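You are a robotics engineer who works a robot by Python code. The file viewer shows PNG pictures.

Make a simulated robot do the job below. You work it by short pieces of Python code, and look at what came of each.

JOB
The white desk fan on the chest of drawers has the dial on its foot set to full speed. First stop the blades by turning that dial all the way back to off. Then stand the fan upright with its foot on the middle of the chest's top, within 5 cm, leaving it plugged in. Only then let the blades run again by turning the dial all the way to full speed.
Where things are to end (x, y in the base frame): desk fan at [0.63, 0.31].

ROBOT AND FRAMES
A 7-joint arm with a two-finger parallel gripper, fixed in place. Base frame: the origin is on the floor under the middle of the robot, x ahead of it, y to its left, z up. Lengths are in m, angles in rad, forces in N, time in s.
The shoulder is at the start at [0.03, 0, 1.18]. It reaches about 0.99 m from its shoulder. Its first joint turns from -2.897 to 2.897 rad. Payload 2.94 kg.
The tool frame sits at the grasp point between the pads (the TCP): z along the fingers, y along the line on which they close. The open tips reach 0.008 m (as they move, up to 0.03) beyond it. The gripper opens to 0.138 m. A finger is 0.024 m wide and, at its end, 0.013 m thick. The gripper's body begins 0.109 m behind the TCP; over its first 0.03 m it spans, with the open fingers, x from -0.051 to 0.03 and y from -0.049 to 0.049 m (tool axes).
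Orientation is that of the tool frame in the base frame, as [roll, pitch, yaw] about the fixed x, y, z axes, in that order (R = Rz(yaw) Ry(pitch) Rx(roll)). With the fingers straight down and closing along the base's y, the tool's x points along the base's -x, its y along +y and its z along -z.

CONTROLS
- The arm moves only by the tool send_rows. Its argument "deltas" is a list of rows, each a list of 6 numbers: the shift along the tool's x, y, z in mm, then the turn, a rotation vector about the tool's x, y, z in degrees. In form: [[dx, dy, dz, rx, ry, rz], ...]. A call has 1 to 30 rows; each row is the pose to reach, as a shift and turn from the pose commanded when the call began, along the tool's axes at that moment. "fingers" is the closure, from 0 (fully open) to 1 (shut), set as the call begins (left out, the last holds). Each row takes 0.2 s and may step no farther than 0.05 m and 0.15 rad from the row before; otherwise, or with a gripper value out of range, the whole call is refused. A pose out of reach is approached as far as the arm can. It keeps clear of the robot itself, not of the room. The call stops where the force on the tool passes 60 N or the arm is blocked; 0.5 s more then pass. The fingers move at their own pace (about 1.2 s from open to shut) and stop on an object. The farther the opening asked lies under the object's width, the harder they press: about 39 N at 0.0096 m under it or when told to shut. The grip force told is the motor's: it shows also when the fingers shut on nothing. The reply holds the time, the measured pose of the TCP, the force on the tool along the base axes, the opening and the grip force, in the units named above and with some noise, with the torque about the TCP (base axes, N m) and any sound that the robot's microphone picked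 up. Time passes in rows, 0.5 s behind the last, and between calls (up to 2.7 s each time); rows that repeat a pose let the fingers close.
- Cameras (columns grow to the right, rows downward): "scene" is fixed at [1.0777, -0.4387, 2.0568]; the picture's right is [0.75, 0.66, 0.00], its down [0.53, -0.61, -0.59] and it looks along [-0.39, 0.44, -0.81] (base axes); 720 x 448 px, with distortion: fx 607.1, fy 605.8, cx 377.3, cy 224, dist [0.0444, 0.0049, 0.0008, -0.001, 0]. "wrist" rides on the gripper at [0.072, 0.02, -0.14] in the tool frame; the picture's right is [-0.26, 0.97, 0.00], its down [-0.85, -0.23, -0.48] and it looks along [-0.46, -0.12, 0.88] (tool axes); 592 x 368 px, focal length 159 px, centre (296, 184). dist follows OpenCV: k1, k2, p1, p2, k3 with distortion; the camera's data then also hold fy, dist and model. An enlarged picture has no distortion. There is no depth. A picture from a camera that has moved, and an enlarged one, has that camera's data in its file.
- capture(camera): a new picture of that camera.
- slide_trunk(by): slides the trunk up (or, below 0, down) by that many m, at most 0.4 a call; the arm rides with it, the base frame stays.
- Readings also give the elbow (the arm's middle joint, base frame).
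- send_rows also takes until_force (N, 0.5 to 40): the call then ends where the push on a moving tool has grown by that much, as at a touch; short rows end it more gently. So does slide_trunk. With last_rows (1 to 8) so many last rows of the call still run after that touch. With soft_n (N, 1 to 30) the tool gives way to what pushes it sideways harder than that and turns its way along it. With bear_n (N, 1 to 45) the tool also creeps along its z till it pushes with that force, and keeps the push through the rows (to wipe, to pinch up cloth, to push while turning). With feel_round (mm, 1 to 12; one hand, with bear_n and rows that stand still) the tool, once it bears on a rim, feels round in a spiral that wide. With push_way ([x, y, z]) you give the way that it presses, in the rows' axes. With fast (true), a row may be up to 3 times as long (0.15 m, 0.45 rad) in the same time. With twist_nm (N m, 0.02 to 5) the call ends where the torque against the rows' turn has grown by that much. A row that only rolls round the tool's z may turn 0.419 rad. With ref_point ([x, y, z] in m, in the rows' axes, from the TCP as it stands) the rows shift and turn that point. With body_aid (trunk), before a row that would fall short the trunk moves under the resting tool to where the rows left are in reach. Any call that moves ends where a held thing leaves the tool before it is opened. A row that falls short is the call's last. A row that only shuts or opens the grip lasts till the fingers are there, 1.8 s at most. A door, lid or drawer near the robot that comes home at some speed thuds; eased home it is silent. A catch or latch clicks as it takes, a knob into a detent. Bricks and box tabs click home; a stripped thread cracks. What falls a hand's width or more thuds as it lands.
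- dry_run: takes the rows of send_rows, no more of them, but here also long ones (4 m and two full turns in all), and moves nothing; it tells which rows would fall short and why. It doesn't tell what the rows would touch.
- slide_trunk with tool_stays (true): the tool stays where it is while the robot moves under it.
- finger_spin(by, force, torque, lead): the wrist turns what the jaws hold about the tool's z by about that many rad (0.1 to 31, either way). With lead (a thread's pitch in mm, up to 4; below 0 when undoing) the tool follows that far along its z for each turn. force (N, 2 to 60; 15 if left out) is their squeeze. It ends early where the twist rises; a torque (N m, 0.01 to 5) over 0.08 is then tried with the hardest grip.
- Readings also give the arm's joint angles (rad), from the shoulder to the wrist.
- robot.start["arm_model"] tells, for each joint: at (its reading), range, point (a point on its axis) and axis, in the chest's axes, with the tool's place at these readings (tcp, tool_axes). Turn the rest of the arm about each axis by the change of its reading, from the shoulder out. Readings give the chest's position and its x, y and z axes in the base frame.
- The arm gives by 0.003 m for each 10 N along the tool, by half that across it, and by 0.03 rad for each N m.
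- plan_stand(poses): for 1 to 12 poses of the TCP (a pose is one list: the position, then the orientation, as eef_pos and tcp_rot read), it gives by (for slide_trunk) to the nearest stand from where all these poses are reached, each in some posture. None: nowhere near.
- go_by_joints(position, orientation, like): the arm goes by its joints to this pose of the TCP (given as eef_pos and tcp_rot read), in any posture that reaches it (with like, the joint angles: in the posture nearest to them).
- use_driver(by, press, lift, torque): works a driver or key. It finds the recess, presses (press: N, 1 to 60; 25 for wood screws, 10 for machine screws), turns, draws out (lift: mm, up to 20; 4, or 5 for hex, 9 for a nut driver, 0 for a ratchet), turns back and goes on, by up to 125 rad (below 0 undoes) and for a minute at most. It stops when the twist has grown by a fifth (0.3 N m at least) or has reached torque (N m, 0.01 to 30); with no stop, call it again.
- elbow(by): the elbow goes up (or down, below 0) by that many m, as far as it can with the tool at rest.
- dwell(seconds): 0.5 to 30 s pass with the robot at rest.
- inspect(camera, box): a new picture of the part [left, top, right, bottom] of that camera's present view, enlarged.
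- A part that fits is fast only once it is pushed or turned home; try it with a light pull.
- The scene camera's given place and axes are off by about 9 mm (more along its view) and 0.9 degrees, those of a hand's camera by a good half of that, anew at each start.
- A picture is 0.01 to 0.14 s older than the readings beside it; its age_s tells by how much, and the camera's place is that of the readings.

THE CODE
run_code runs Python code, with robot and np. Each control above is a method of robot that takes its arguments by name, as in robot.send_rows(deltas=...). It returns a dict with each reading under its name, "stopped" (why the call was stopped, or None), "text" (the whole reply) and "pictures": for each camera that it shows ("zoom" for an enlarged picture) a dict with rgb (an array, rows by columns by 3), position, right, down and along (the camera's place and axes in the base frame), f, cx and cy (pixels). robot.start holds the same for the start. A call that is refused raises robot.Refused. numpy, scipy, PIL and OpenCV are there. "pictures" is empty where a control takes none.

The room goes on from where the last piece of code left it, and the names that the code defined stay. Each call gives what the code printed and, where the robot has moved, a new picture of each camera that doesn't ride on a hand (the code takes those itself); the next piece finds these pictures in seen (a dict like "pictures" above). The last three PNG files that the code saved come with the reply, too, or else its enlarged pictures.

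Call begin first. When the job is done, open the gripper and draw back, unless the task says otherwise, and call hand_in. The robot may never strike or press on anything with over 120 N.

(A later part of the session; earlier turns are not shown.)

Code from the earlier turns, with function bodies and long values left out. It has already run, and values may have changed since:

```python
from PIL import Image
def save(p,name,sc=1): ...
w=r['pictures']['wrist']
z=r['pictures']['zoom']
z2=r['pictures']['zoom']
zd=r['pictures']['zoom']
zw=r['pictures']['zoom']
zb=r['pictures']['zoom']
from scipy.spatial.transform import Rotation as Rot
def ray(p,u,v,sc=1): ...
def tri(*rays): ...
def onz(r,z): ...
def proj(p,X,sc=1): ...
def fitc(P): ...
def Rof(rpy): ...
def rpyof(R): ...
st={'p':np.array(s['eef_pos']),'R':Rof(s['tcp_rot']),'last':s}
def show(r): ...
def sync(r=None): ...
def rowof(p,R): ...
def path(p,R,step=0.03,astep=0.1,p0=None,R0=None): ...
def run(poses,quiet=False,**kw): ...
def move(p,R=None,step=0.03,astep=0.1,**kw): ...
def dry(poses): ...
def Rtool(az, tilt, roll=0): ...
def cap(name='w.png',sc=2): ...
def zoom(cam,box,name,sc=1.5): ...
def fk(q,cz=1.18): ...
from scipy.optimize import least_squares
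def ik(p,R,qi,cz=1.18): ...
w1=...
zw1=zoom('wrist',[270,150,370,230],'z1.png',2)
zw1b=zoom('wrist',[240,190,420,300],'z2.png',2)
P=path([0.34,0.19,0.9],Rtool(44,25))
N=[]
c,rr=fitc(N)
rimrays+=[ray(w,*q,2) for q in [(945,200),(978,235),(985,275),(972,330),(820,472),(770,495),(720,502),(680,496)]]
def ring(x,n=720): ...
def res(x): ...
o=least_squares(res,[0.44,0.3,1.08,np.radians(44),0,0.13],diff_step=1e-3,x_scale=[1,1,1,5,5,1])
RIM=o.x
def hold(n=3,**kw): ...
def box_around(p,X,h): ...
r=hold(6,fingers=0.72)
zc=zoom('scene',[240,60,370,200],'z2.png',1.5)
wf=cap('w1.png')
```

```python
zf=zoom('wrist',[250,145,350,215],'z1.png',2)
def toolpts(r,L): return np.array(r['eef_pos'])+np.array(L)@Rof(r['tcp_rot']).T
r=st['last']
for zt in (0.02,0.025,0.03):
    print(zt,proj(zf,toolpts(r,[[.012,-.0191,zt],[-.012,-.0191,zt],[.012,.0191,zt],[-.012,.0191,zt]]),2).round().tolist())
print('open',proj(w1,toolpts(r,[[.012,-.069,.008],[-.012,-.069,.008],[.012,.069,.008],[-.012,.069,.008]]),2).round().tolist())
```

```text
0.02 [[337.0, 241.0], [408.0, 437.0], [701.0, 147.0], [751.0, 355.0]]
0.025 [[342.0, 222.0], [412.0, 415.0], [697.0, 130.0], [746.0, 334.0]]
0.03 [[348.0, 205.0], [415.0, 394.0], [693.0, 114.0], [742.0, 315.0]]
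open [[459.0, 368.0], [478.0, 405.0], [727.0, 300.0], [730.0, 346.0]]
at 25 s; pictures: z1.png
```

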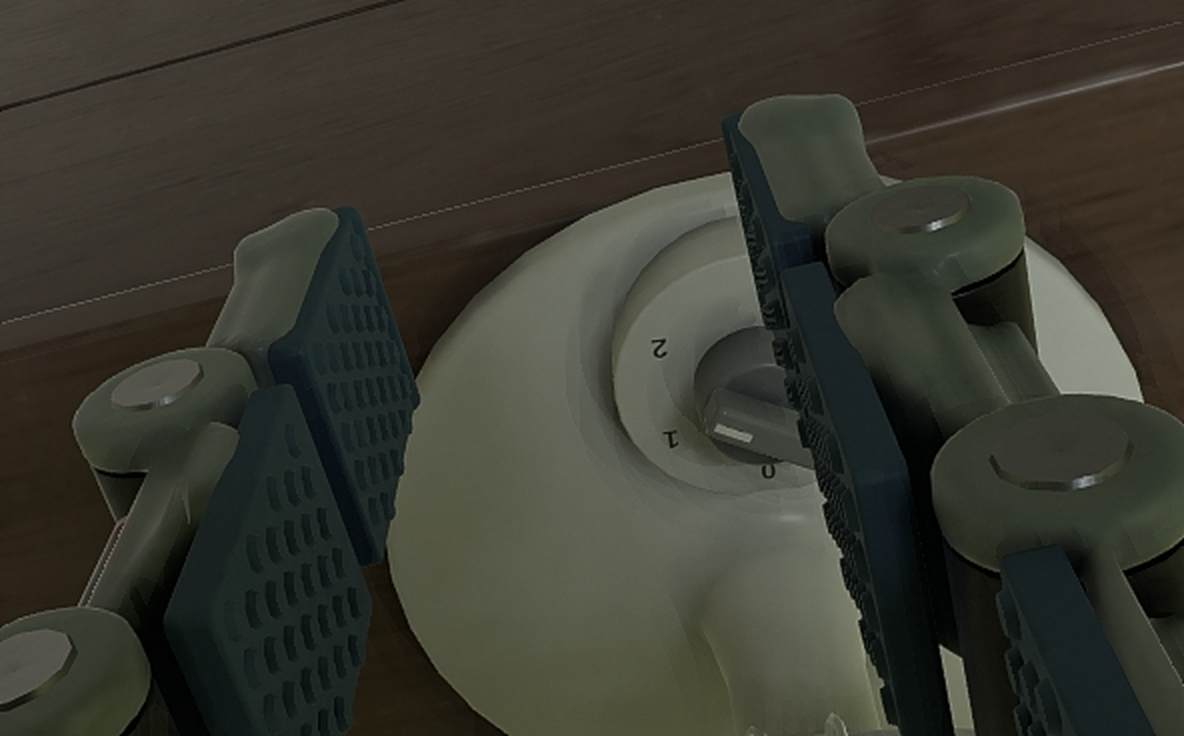

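```python
def gpts(w=0.05):
    L=[]
    def bx(x0,x1,y0,y1,z0,z1,n=5):
        for x in np.linspace(x0,x1,n):
            for y in np.linspace(y0,y1,n):
                for z_ in np.linspace(z0,z1,n): L.append((x,y,z_))
    for sg in (-1,1):
        bx(-.012,.012,sg*w/2,sg*(w/2+.014),-0.04,.03,4); bx(-.014,.014,sg*w/2,sg*(w/2+.03),-.11,-.0,4)
    bx(-.035,.032,-.05,.05,-.17,-.109,6); bx(-.055,-.03,-.03,.03,-.18,-.115); bx(.05,.095,-.002,.045,-.175,-.13); bx(-.045,.045,-.045,.045,-.31,-.17,6)
    return np.array(L)
FAN={'c':RIM[:3].copy(),'az':np.radians(37)}
def dguard(X):
    n=np.array([np.cos(FAN['az']),np.sin(FAN['az']),0]);V=X-FAN['c'];a=V@n;rr=np.linalg.norm(V-np.outer(a,n),axis=1)
    prof=np.array([[0.0,.143],[.02,.135],[.04,.115],[.052,.085],[.058,.04],[.058,0]])
    pr=np.concatenate([np.linspace(prof[i],prof[i+1],8) for i in range(5)])
    d=np.sqrt((np.abs(a)[:,None]-pr[:,0])**2+(rr[:,None]-pr[:,1])**2).min(1)
    ins=np.abs(a)<np.interp(rr,prof[::-1,1],prof[::-1,0],right=-1)
    return np.where(ins,-d,d)
def clear(poses,w=0.05):
    g=gpts(w);return np.array([dguard(p+g@R.T).min() for p,R in poses])
D=np.array([0.4267,0.2884,0.835]); G=np.array([0,0,0.018])
def pose(pt,az,tl,back=0):
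    R=Rtool(az,tl);return np.array(pt)-R@(G+[0,0,back]),R
for tl in (45,50,55,60): print(tl,clear([pose(D,a,tl) for a in (-3,7,22,37,52,67,77)]))
r=robot.slide_trunk(by=0.05);st['last']=r;show(r);st['p']=st['p']+[0,0,0.05]
P=path([0.36,0.215,0.93],Rtool(37,20)); P+=path(*pose(D+[0,0,0.0],37,52,0.06),p0=P[-1][0],R0=P[-1][1])
print(clear(P));r=dry(P)
```

```text
45 [0.0093 0.0173 0.0273 0.0346 0.0281 0.0182 0.01  ]
50 [0.0204 0.0292 0.0398 0.0465 0.0405 0.0301 0.0213]
55 [0.0315 0.041  0.052  0.0584 0.0528 0.0419 0.0325]
60 [0.0424 0.0525 0.0641 0.0679 0.0649 0.0535 0.0435]
t 27.8 pos [0.3309 0.1696 1.0981] rot [-3.141  0.089 -2.373] F [-0.4, -0.2, 0.8] T [-0.01, -0.01, 0.0] w 0.0382 g 0.0 stop None
   q [-0.567, 0.031, -0.073, 2.307, 0.04, 0.719, -0.304] elbow [0.0679, 0.0225, 1.5862] trunk [-0.45, 0.004]
[0.0953 0.0825 0.0733 0.0669 0.0615 0.0585 0.0643 0.0672 0.0649 0.0635
 0.0635 0.0632]
every row is in reach
at 28 s; pictures: scene
```

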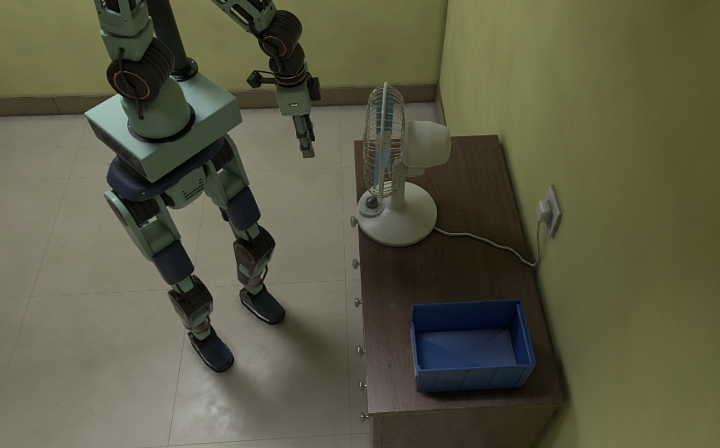

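```python
r=run(P,fingers=0.55); w3=cap('w1.png'); zw3=zoom('wrist',box_around(w3,D,45),'z1.png',2); zs3=zoom('scene',[290,140,420,250],'z2.png')
```

```text
t 33.0 pos [0.3781 0.2513 0.8815] rot [-3.14   0.911 -2.493] F [0.8, 0.1, -0.6] T [0.03, -0.02, 0.02] w 0.0616 g 0.0 stop None
   q [-0.307, 1.075, 0.234, 2.524, -0.049, -1.326, -0.29] elbow [0.3454, 0.1088, 1.3696] trunk [-0.45, 0.004]
   >> joints allow a turn about the tool's z of: [4.887, -4.363]
at 34 s; pictures: scene, w1.png, z1.png, z2.png
```

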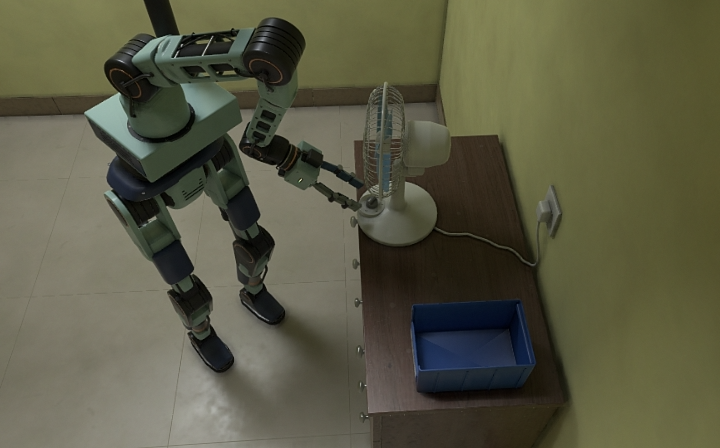

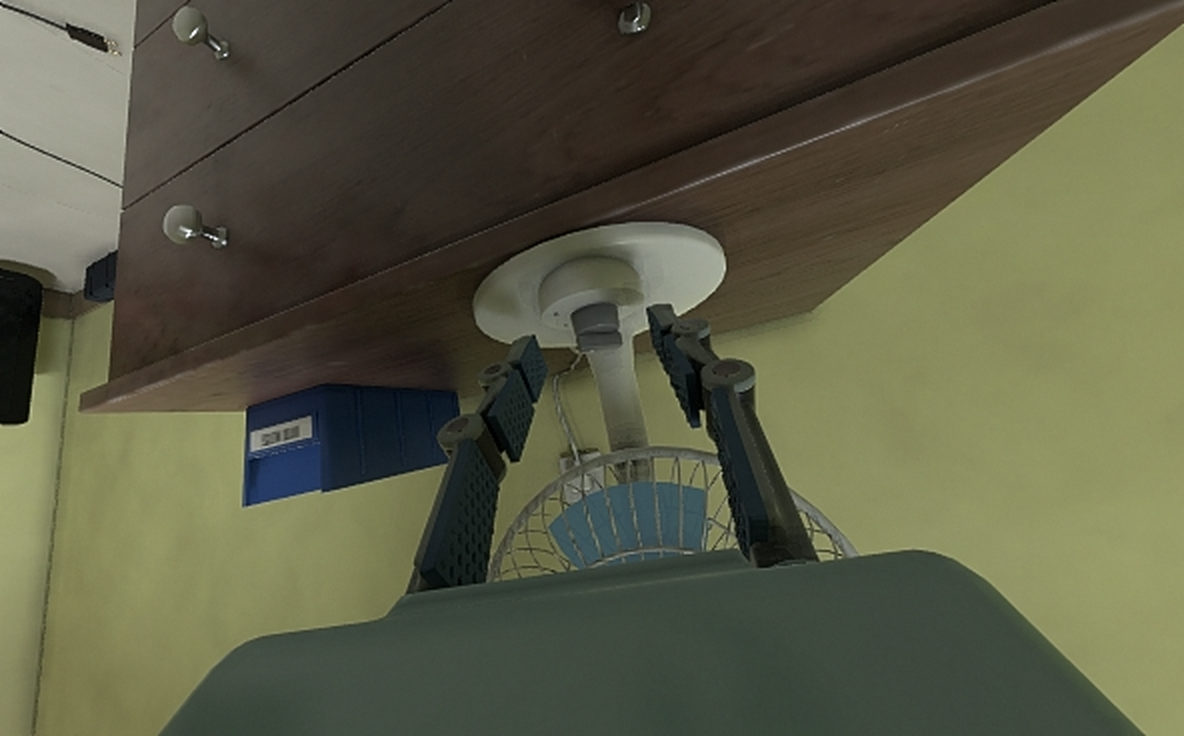

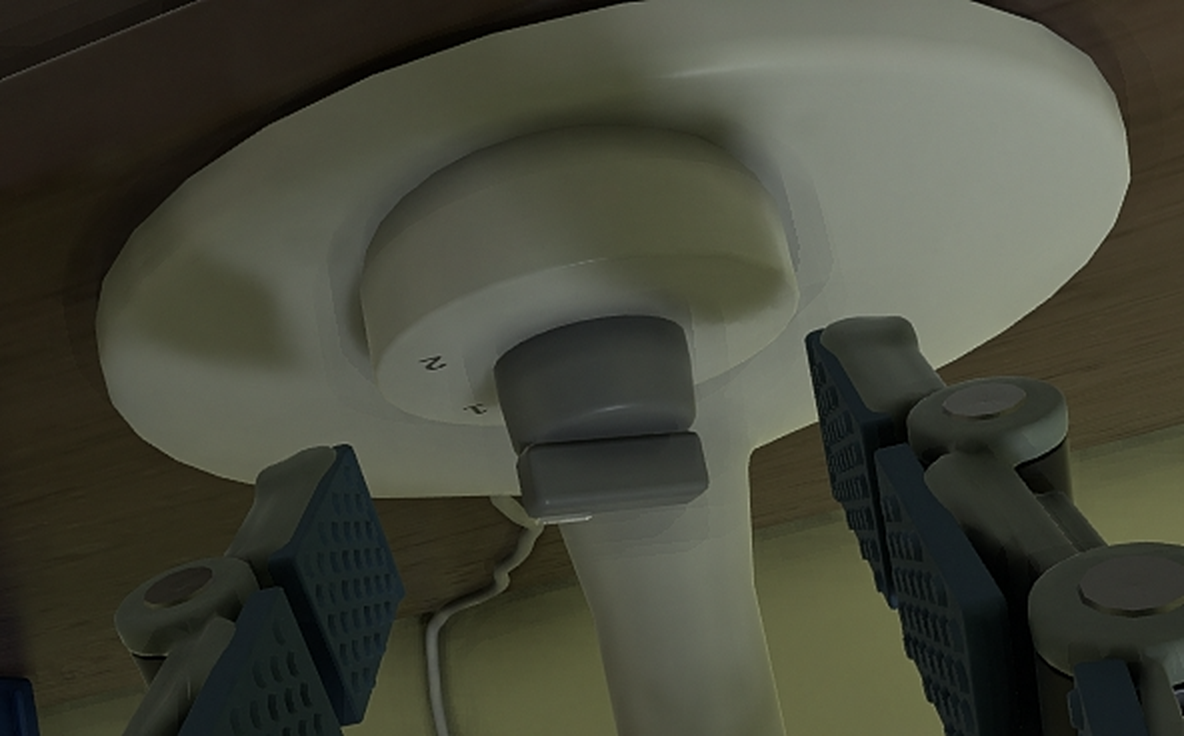

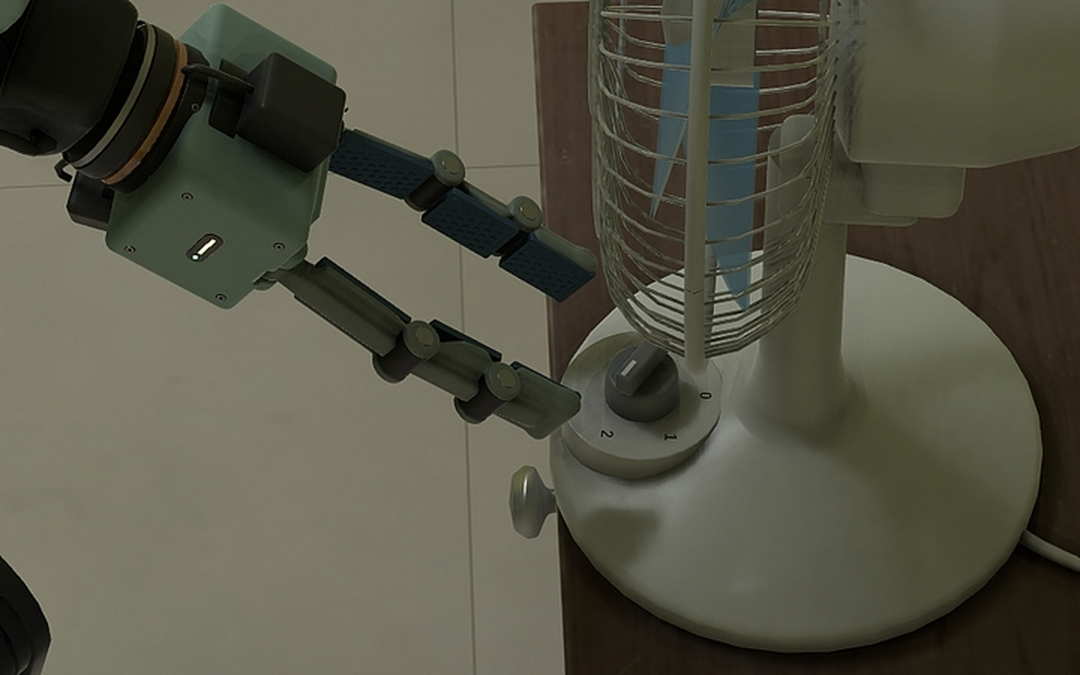

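```python
def Rc(p): return np.c_[p['right'],p['down'],p['along']]
def corr(p,x):
    q=dict(p);R=Rc(p);q['position']=np.array(p['position'])+R@x[:3];R2=R@Rot.from_rotvec(x[3:6]).as_matrix()
    q['right'],q['down'],q['along']=R2.T;return q
def isw(p): return p['position'][2]<1.9
r3=st['last']; r1={'eef_pos':[0.3283,0.1695,1.0476],'tcp_rot':[3.141,0.089,-2.371]}
OBS={'mark':[(zd,467,268,1.5),(zw,358,279,1.5),(zw1,531,334,2),(zw3,563,520,2),(zs3,628,368,1.5)],
'0':[(zd,635,330,1.5),(zw,418,295,1.5),(zw1,562,366,2)],
'1':[(zd,558,422,1.5),(zw,355,320,1.5),(zw1,477,338,2),(zw3,475,408,2)],
'2':[(zd,418,414,1.5),(zw,308,280,1.5),(zw1,467,258,2),(zw3,432,362,2)],
'cFL':[(zb,294,147,1.5),(w,767,32,2),(w1,838,268,2)],
'cNL':[(z2,221,403,1),(w,497,467,2),(w1,285,410,2),(w3,80,411,2)],
'cFR':[(zb,985,120,1.5),(w3,812,312,2)]}
def KN(zt1,zt3,hw):
    return [(toolpts(r1,[hw,-.0191,zt1]),(zf,358,207,2)),(toolpts(r1,[-hw,-.0191,zt1]),(zf,419,402,2)),(toolpts(r1,[hw,.0191,zt1]),(zf,722,118,2)),
    (toolpts(r3,[hw,-.0308,zt3]),(zw3,352,445,2)),(toolpts(r3,[-hw,-.0308,zt3]),(zw3,404,592,2)),(toolpts(r3,[hw,.0308,zt3]),(zw3,807,335,2)),
    (toolpts(r3,[-hw,.0308,zt3]),(zs3,596,277,1.5)),(toolpts(r3,[hw,.0308,zt3]),(zs3,563,302,1.5)),
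    (toolpts(r1,[hw,.0191,zt1]),None),(toolpts(r1,[-hw,.0191,zt1]),(zc,595,463,1.5))]
def ba():
    names=list(OBS)
    x0=np.r_[np.zeros(12),0.029,0.027,0.012,np.concatenate([tri(*[ray(*o) for o in OBS[n]])[0] for n in names])]
    def e(X,o,x):
        p=corr(o[0],x[:6] if isw(o[0]) else x[6:12]);oo,d=ray(p,*o[1:]);V=X-oo;L=np.linalg.norm(V)
        sig=np.hypot(0.0007,L*2.0/(p['f']*o[3]));sig=np.hypot(sig,0.002*L if isw(p) else 0)
        return np.cross(d,V)/sig
    def f(x):
        o=[x[:3]/0.003,x[3:6]/0.006,x[6:9]/0.007,x[9:12]/0.01,[(x[12]-.029)/.001,(x[13]-.027)/.002,(x[14]-.012)/.0005]]
        for i,n in enumerate(names):
            for ob in OBS[n]: o.append(e(x[15+3*i:18+3*i],ob,x))
        for X,ob in KN(*x[12:15]):
            if ob: o.append(e(X,ob,x))
        return np.concatenate(o)
    o=least_squares(f,x0,x_scale=0.01);print('chi2',2*o.cost,len(o.fun));print(o.x[:6],o.x[6:12],o.x[12:15])
    return o.x[:6],o.x[6:12],{n:o.x[15+3*i:18+3*i] for i,n in enumerate(names)}
XW,XS,PTS=ba();print(PTS)
def cc(p): return corr(p,XW if isw(p) else XS)
def cr(p,u,v,sc=1): return ray(cc(p),u,v,sc)
c,rr=fitc([PTS[k] for k in '012']);print(c,rr)
zp=np.mean([PTS[k][2] for k in '012'])
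print('platform',fitc([onz(cr(zw1,*q,2),zp) for q in [(428,290),(450,222),(500,186),(560,176),(620,188),(665,225),(680,275),(660,335),(500,380),(450,345)]]))
print('knob base',fitc([onz(cr(zw1,*q,2),zp) for q in [(498,285),(510,258),(555,239),(595,252),(610,275)]]),fitc([onz(cr(zd,*q,1.5),zp) for q in [(415,330),(440,370),(495,388),(550,372),(579,330)]]))
```

```text
chi2 30.924846705221103 117
[-0.0006  0.0006  0.0053  0.0008 -0.0002 -0.0077] [-0.0061 -0.0031 -0.0058  0.0077 -0.0008 -0.0059] [0.0281 0.0292 0.0118]
{'mark': array([0.4212, 0.272 , 0.8631]), '0': array([0.4407, 0.2985, 0.8359]), '1': array([0.4442, 0.2721, 0.8355]), '2': array([0.4231, 0.2558, 0.8356]), 'cFL': array([0.2065, 0.4436, 0.8   ]), 'cNL': array([ 0.7664, -0.1196,  0.7922]), 'cFR': array([0.503 , 0.7382, 0.7995])}
[0.4196 0.2822] 0.026608992271048244
platform (array([0.4194, 0.2817]), np.float64(0.034666358717866455))
knob base (array([0.4199, 0.282 ]), np.float64(0.015578262705246152)) (array([0.4195, 0.2822]), np.float64(0.015815131924087063))
at 34 s; pictures: none, as the robot has not moved
```

```python
rimrays=[cr(zw1b,*q,2) for q in [(60,650),(100,535),(165,420),(270,295),(410,212),(530,182),(670,180),(790,205),(900,250),(1020,320),(1100,385)]]
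rimrays+=[cr(z,*q) for q in [(302,32),(298,80),(295,130),(293,190),(292,250),(291,298)]]
rimrays+=[cr(w,*q,2) for q in [(945,200),(978,235),(985,275),(972,330),(820,472),(770,495),(720,502),(680,496)]]
rimrays+=[cr(w3,*q,2) for q in [(492,570),(530,505),(580,467),(650,451),(710,457),(820,515),(850,550)]]
o=least_squares(res,RIM,diff_step=1e-3,x_scale=[1,1,1,5,5,1]);print(o.x,np.degrees(o.x[3:5]),o.fun)
RIM=o.x;FAN['c']=RIM[:3].copy();FAN['az']=RIM[3]
for zt in (0.80,0.805,0.81):
    print(zt,fitc([onz(cr(zb,*q,1.5),zt) for q in [(308,490),(330,420),(560,347),(620,372),(675,430),(695,500),(680,565),(620,625),(510,655),(400,632),(340,580)]]),
     fitc([onz(cr(zw1,*q,2),zt) for q in [(228,400),(250,300),(330,190),(450,120),(600,100),(750,135),(850,220),(898,360),(860,490),(790,565),(300,575),(380,622)]]))
zt=0.797
C=np.array([onz(cr(zb,294,147,1.5),zt),onz(cr(zb,985,120,1.5),zt),onz(cr(z2,487,390),zt),onz(cr(z2,221,403),zt)]);print(C,C.mean(0))
D=np.array([0.4196,0.282,0.8357+0.020])
print(clear([pose(D,a,52) for a in (-3,7,22,37,52,67,77)]))
for a in (5,20,37,55,70): print(a,ik(*pose(D,a,52),np.array(r3['joint angles']),1.23),ik(*pose(D,a,52,0.04),np.array(r3['joint angles']),1.23)[1])
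```

```text
[0.4429 0.2998 1.0621 0.6605 0.009  0.1313] [37.8435  0.5145] [0.0001 0.0008 0.0016 0.0006 0.0012 0.0009 0.0006 0.     0.0009 0.0009
 0.0013 0.0017 0.0002 0.0001 0.0005 0.001  0.0001 0.0011 0.0007 0.001
 0.0015 0.0008 0.0001 0.0008 0.0016 0.0011 0.0016 0.0013 0.0009 0.0014
 0.0003 0.0015]
0.8 (array([0.4682, 0.3275]), np.float64(0.10745397338651323)) (array([0.4757, 0.3259]), np.float64(0.10884723018244923))
0.805 (array([0.4706, 0.3244]), np.float64(0.10702870453676189)) (array([0.4728, 0.3232]), np.float64(0.10739979784693988))
0.81 (array([0.4729, 0.3214]), np.float64(0.10660343568701004)) (array([0.4699, 0.3206]), np.float64(0.1059523655114335))
[[ 0.2041  0.446   0.797 ]
 [ 0.5019  0.7405  0.797 ]
 [ 1.0634  0.1681  0.797 ]
 [ 0.7682 -0.12    0.797 ]] [0.6344 0.3086 0.797 ]
[0.0187 0.0277 0.0386 0.0474 0.0397 0.029  0.0202]
5 (array([-0.4283,  1.1862,  0.5523,  2.2596,  0.746 , -1.4094, -0.2739]), np.float64(2.4140829850922343e-05)) 2.5949919768454282e-05
20 (array([-0.3948,  1.1339,  0.4088,  2.3647,  0.4103, -1.3283, -0.2724]), np.float64(1.549212102885138e-05)) 1.755848857590434e-05
37 (array([-0.3215,  1.0885,  0.2454,  2.4051, -0.0287, -1.2205, -0.2888]), np.float64(3.6181283775862756e-06)) 2.1737412383250823e-06
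55 (array([-0.2354,  1.048 ,  0.1035,  2.3471, -0.5186, -1.0664, -0.2573]), np.float64(1.958242119089174e-05)) 2.1296421917842448e-05
70 (array([-0.2381,  1.0311, -0.0247,  2.2303, -0.9356, -0.9931, -0.1063]), np.float64(3.652890507699752e-05)) 3.81281803003424e-05
at 34 s; pictures: none, as the robot has not moved
```

```python
P=path(*pose(D,37,52,0.05)); 
P+=[pose(D,a,52,0.05) for a in np.linspace(37,6,8)[1:]]
print(clear(P));r=run(P)
r=move(*pose(D,6,52,0.012),step=0.005,until_force=4)
w4=cap('w1.png'); zw4=zoom('wrist',box_around(w4,D,45),'z1.png',2); zs4=zoom('scene',[320,160,420,240],'z2.png')
```

```text
[0.0513 0.0502 0.0492 0.0482 0.047  0.0441 0.0412 0.0387]
t 38.3 pos [0.3669 0.2764 0.8957] rot [ 3.14   0.909 -3.036] F [0.3, 0.8, -0.1] T [0.01, -0.01, -0.02] w 0.0616 g 0.1 stop None
   q [-0.492, 1.107, 0.576, 2.381, 0.82, -1.447, -0.202] elbow [0.3171, 0.1742, 1.3665] trunk [-0.45, 0.004]
   >> joints allow a turn about the tool's z of: [4.014, -3.84]
t 40.4 pos [0.3972 0.2787 0.8743] rot [ 3.14   0.909 -3.038] F [-0.6, -0.1, -1.4] T [-0.02, 0.01, 0.02] w 0.0616 g 0.1 stop None
   q [-0.471, 1.143, 0.517, 2.299, 0.75, -1.388, -0.229] elbow [0.3257, 0.1697, 1.3525] trunk [-0.45, 0.004]
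   >> joints allow a turn about the tool's z of: [4.189, -4.189]
at 42 s; pictures: scene, w1.png, z1.png, z2.png
```

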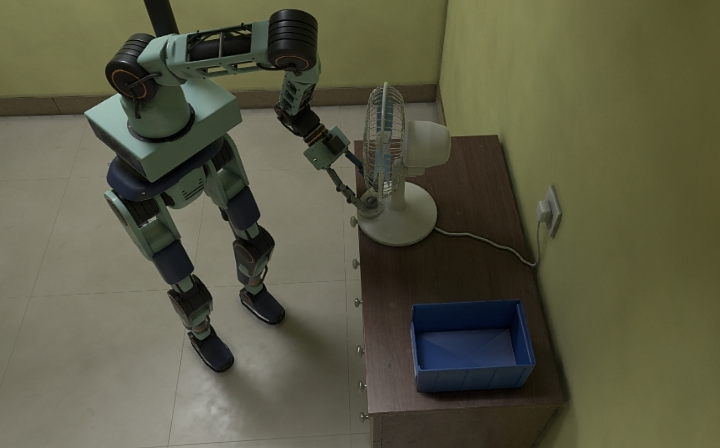

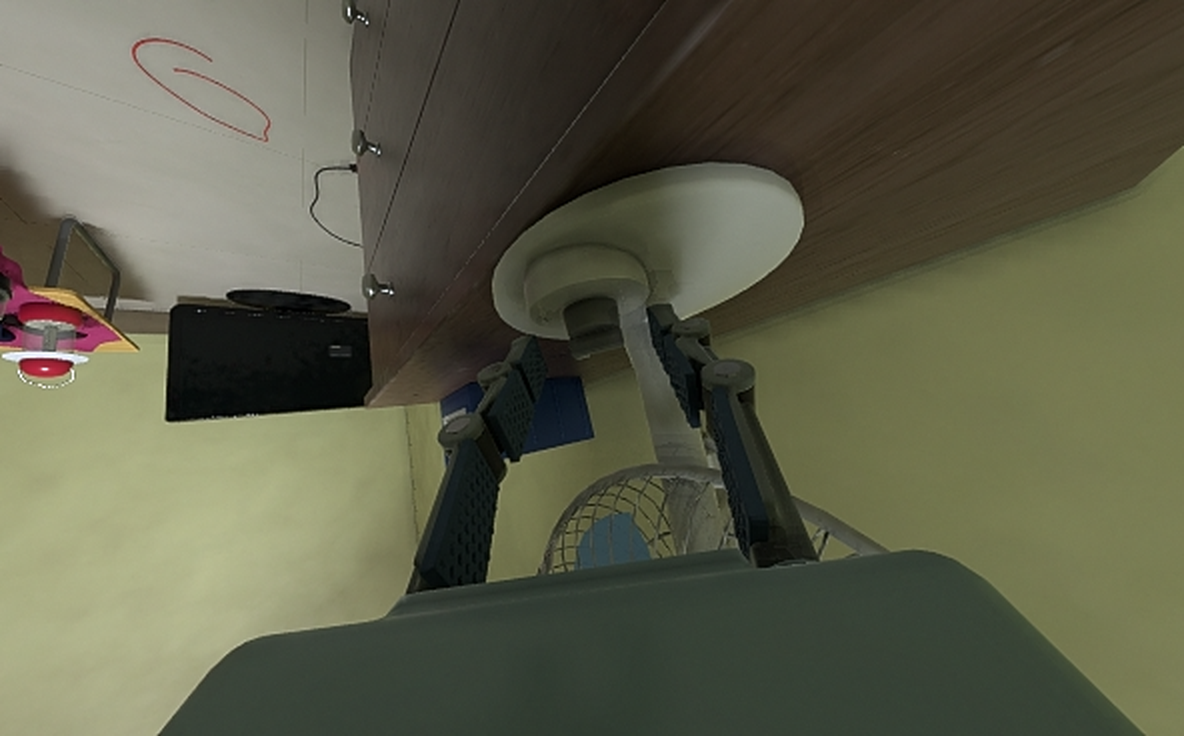

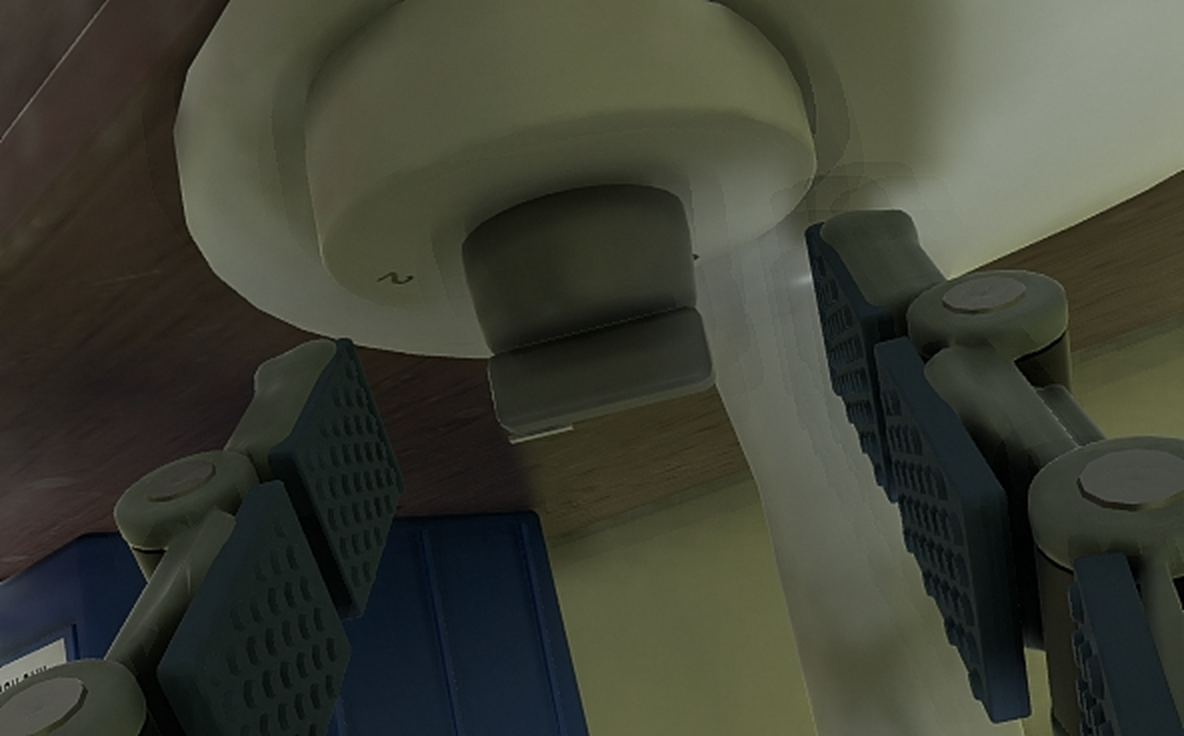

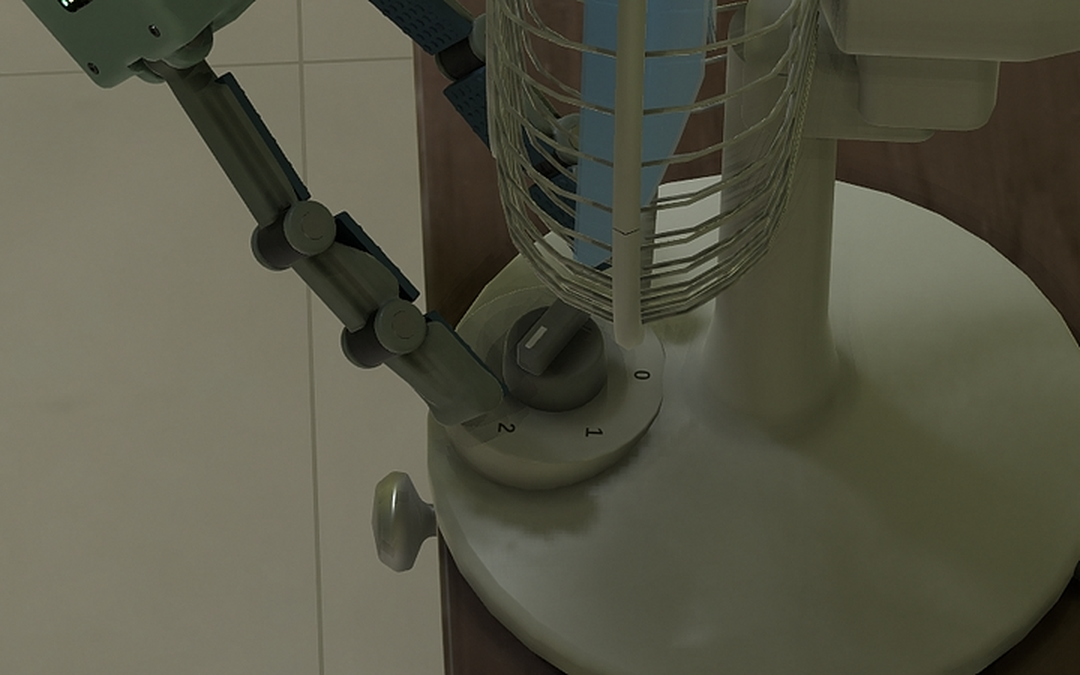

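```python
from PIL import ImageDraw
def circ(c,r,n=48):
    t=np.linspace(0,2*np.pi,n);return np.array(c)+r*np.c_[np.cos(t),np.sin(t),0*t]
def overlay(p,curves,name,sc=2,gain=1.6):
    im=Image.fromarray(np.clip(np.asarray(p['rgb'])*gain,0,255).astype(np.uint8));im=im.resize((int(im.width*sc),int(im.height*sc)),Image.LANCZOS);d=ImageDraw.Draw(im)
    for c_ in curves:
        for u,v in proj(cc(p),c_,sc): d.ellipse([u-1.5,v-1.5,u+1.5,v+1.5],fill=(255,0,0))
    im.save(name)
def dialmodel(c,zp=0.8357):
    return [circ([c[0],c[1],zp],0.0157),circ([c[0],c[1],zp],0.0347),circ([c[0],c[1],zp+0.0274],0.0157)]
rr_=st['last']
overlay(zw4,dialmodel(D)+[toolpts(rr_,[[a*.012,b*.0308,.0285] for a in (-1,1) for b in (-1,1)])],'z1.png')
overlay(zw3,dialmodel(D),'z2.png')
```

```text
at 42 s; pictures: z1.png, z2.png
```

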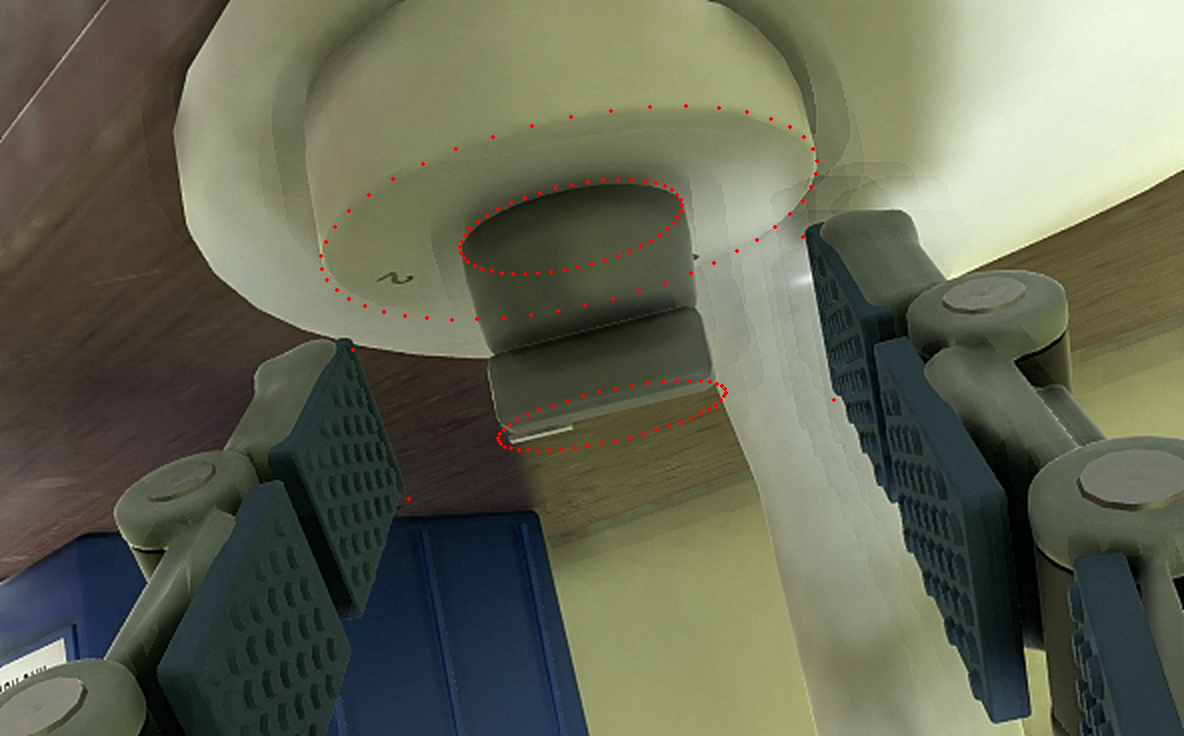

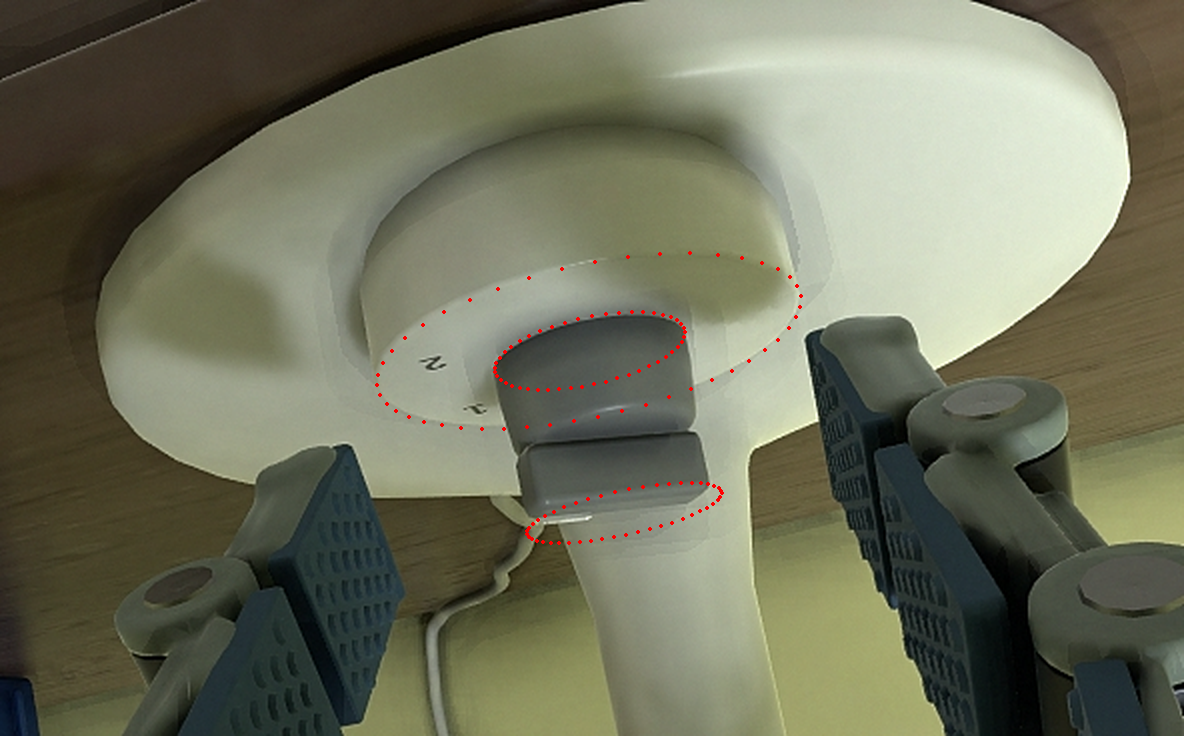

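```python
D=np.array([0.4196,0.282,0.8357+0.0195])
r=move(*pose(D,6,52,0.0),step=0.004,until_force=4,fingers=0.68)
if not r['stopped']:
    r=hold(4,fingers=0.81)
w5=cap('w1.png'); zw5=zoom('wrist',box_around(w5,D,45),'z1.png',2); zs5=zoom('scene',[320,160,420,240],'z2.png')
```

```text
t 45.2 pos [0.4068 0.2793 0.8642] rot [ 3.138  0.909 -3.038] F [-0.6, 0.1, 0.8] T [-0.01, -0.01, 0.01] w 0.0445 g 0.1 stop None
   q [-0.469, 1.164, 0.497, 2.265, 0.73, -1.37, -0.234] elbow [0.3282, 0.1699, 1.3459] trunk [-0.45, 0.004]
   >> joints allow a turn about the tool's z of: [4.189, -4.189]
t 46.7 pos [0.4068 0.279  0.8644] rot [ 3.14   0.909 -3.038] F [-0.9, -0.7, -0.3] T [-0.01, 0.04, -0.02] w 0.0315 g 18.5 stop None
   q [-0.469, 1.164, 0.497, 2.267, 0.731, -1.37, -0.234] elbow [0.3261, 0.1678, 1.3436] trunk [-0.45, 0.004]
   >> mean force: [0.01, -0.11, 0.06]
   >> joints allow a turn about the tool's z of: [4.189, -4.189]
at 48 s; pictures: scene, w1.png, z1.png, z2.png
```

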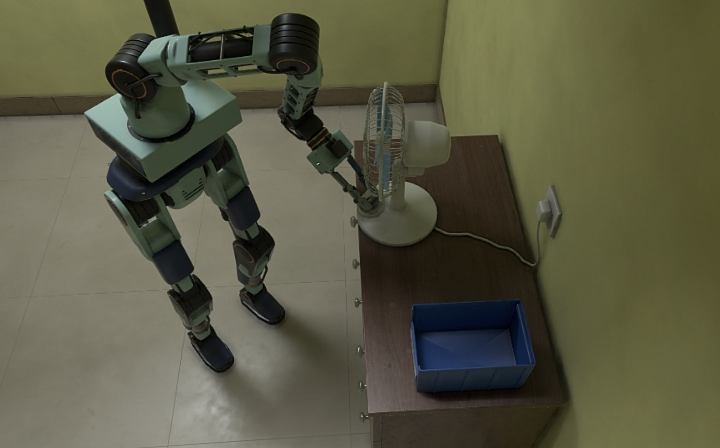

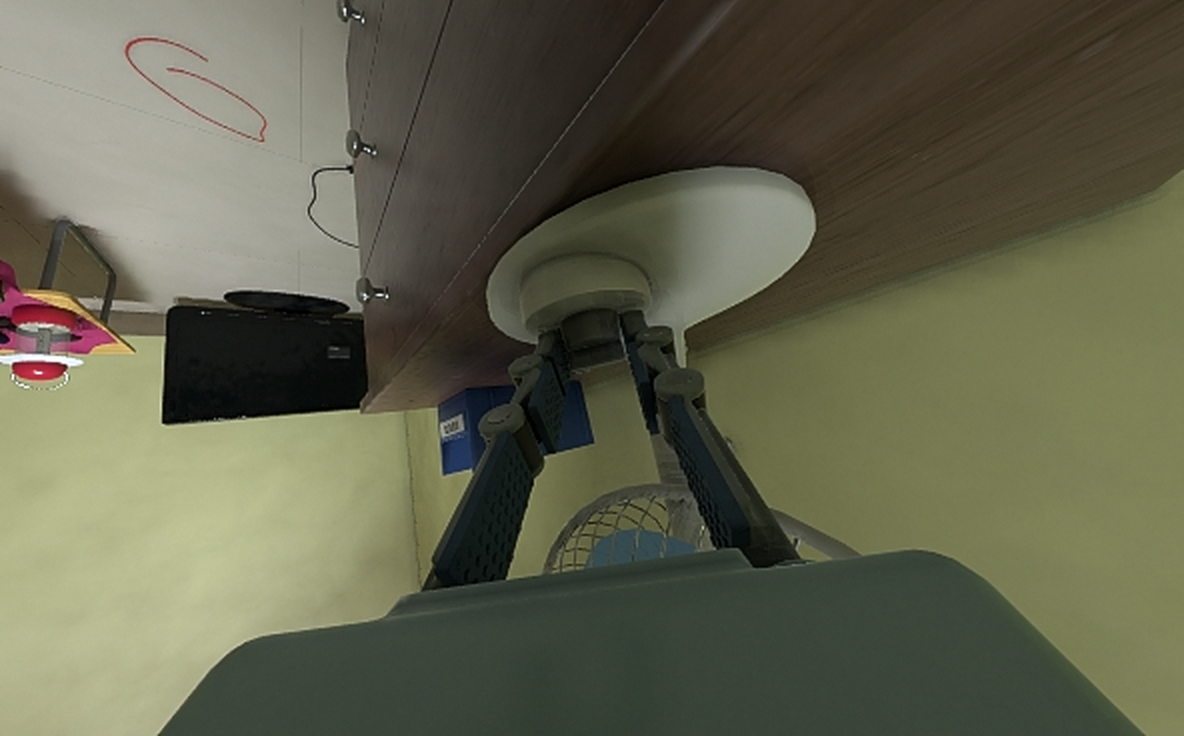

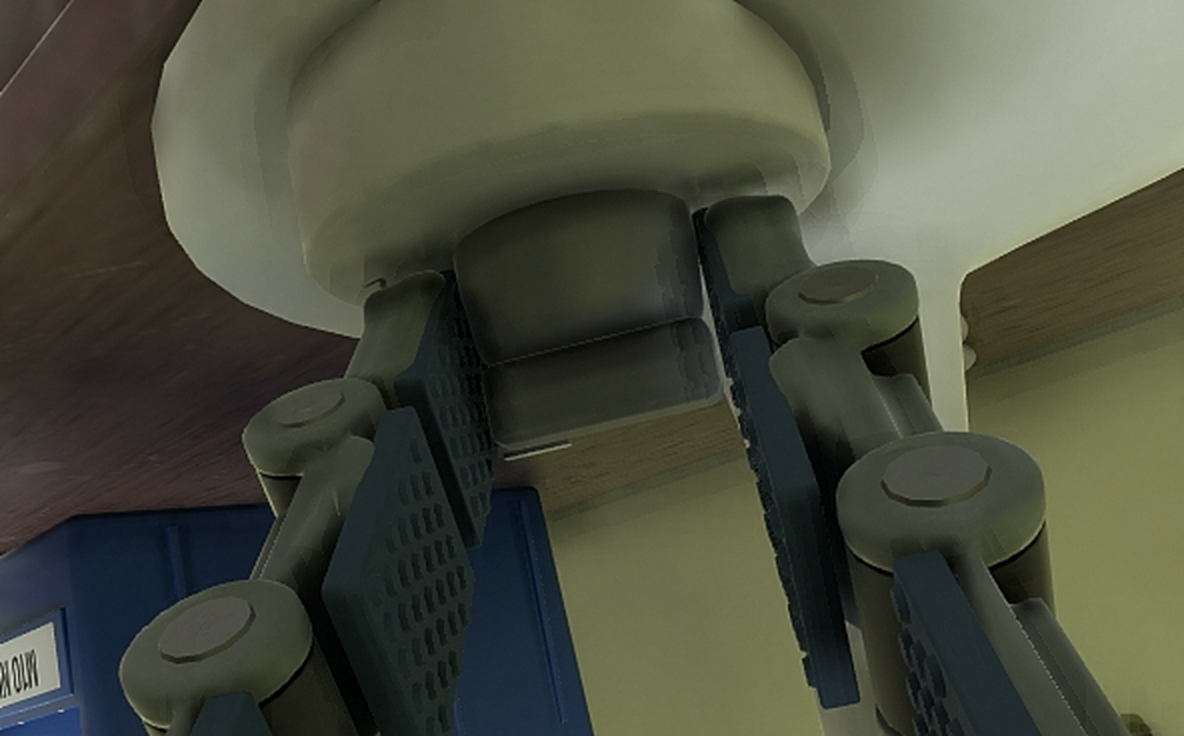

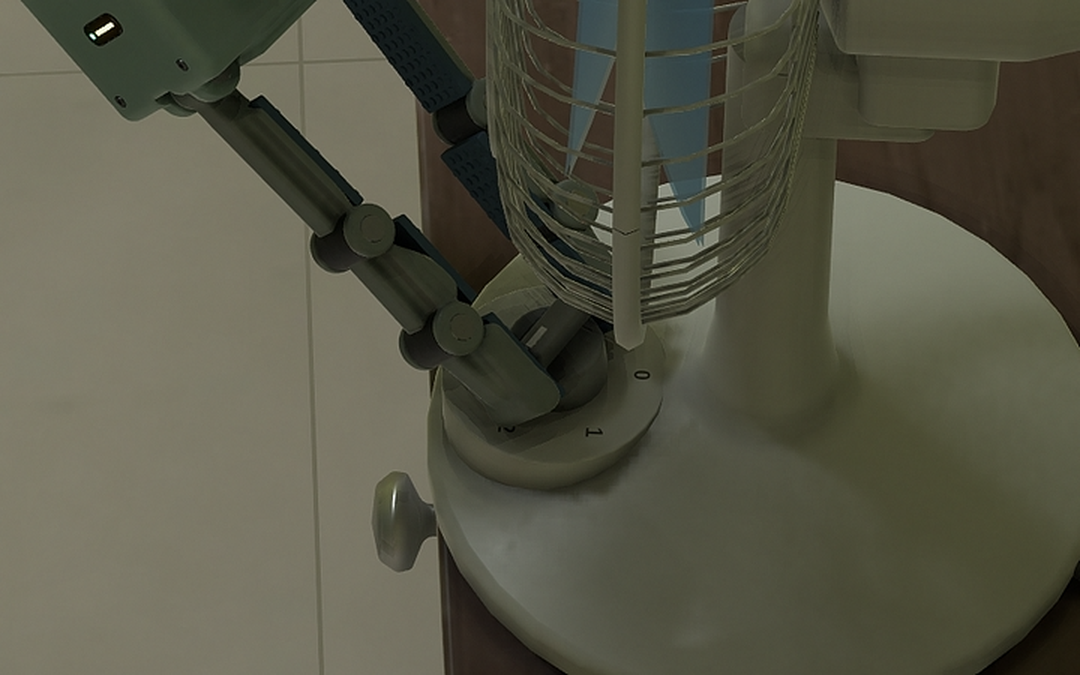

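```python
def turn(a0,a1,st_=3,tw=0.4,tl=52):
    n=max(1,int(round(abs(a1-a0)/st_)))
    return run([pose(D,a,tl) for a in np.linspace(a0,a1,n+1)[1:]],twist_nm=tw)
for a0,a1 in [(6,21),(21,36),(36,51),(51,66)]:
    r=turn(a0,a1)
    if r['stopped'] or np.linalg.norm(r['contact_force'])>7: break
w6=cap('w1.png'); zw6=zoom('wrist',box_around(w6,D,45),'z1.png',2); zs6=zoom('scene',[320,160,420,240],'z2.png')
```

```text
t 51.6 pos [0.4067 0.276  0.8648] rot [ 3.137  0.903 -2.78 ] F [1.8, -3.1, -0.3] T [-0.01, 0.05, -0.08] w 0.0315 g 19.3 stop None
   q [-0.415, 1.126, 0.375, 2.365, 0.387, -1.309, -0.246] elbow [0.333, 0.1471, 1.3563] trunk [-0.45, 0.004]
   >> joints allow a turn about the tool's z of: [4.538, -4.363]
t 53.1 pos [0.4091 0.2726 0.863 ] rot [ 3.137  0.914 -2.515] F [2.4, -0.8, 2.5] T [-0.01, -0.03, -0.03] w 0.0315 g 18.3 stop None
   q [-0.335, 1.1, 0.239, 2.4, -0.014, -1.237, -0.274] elbow [0.3436, 0.1189, 1.3654] trunk [-0.45, 0.004]
   >> joints allow a turn about the tool's z of: [4.887, -4.363]
t 54.6 pos [0.4115 0.2702 0.8644] rot [ 3.135  0.91  -2.257] F [2.0, -0.8, -0.3] T [0.02, -0.02, -0.02] w 0.0315 g 18.7 stop None
   q [-0.246, 1.066, 0.131, 2.365, -0.414, -1.11, -0.274] elbow [0.3485, 0.0847, 1.3727] trunk [-0.45, 0.004]
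   >> joints allow a turn about the tool's z of: [5.236, -4.538]
t 56.1 pos [0.4138 0.2686 0.8655] rot [ 3.135  0.905 -1.993] F [0.3, -0.1, 0.0] T [-0.01, -0.02, -0.01] w 0.0315 g 18.7 stop None
   q [-0.164, 1.038, 0.07, 2.26, -0.833, -0.956, -0.195] elbow [0.3554, 0.0546, 1.3826] trunk [-0.45, 0.004]
   >> joints allow a turn about the tool's z of: [5.934, -4.189]
   >> heard: click
at 57 s; pictures: scene, w1.png, z1.png, z2.png
```

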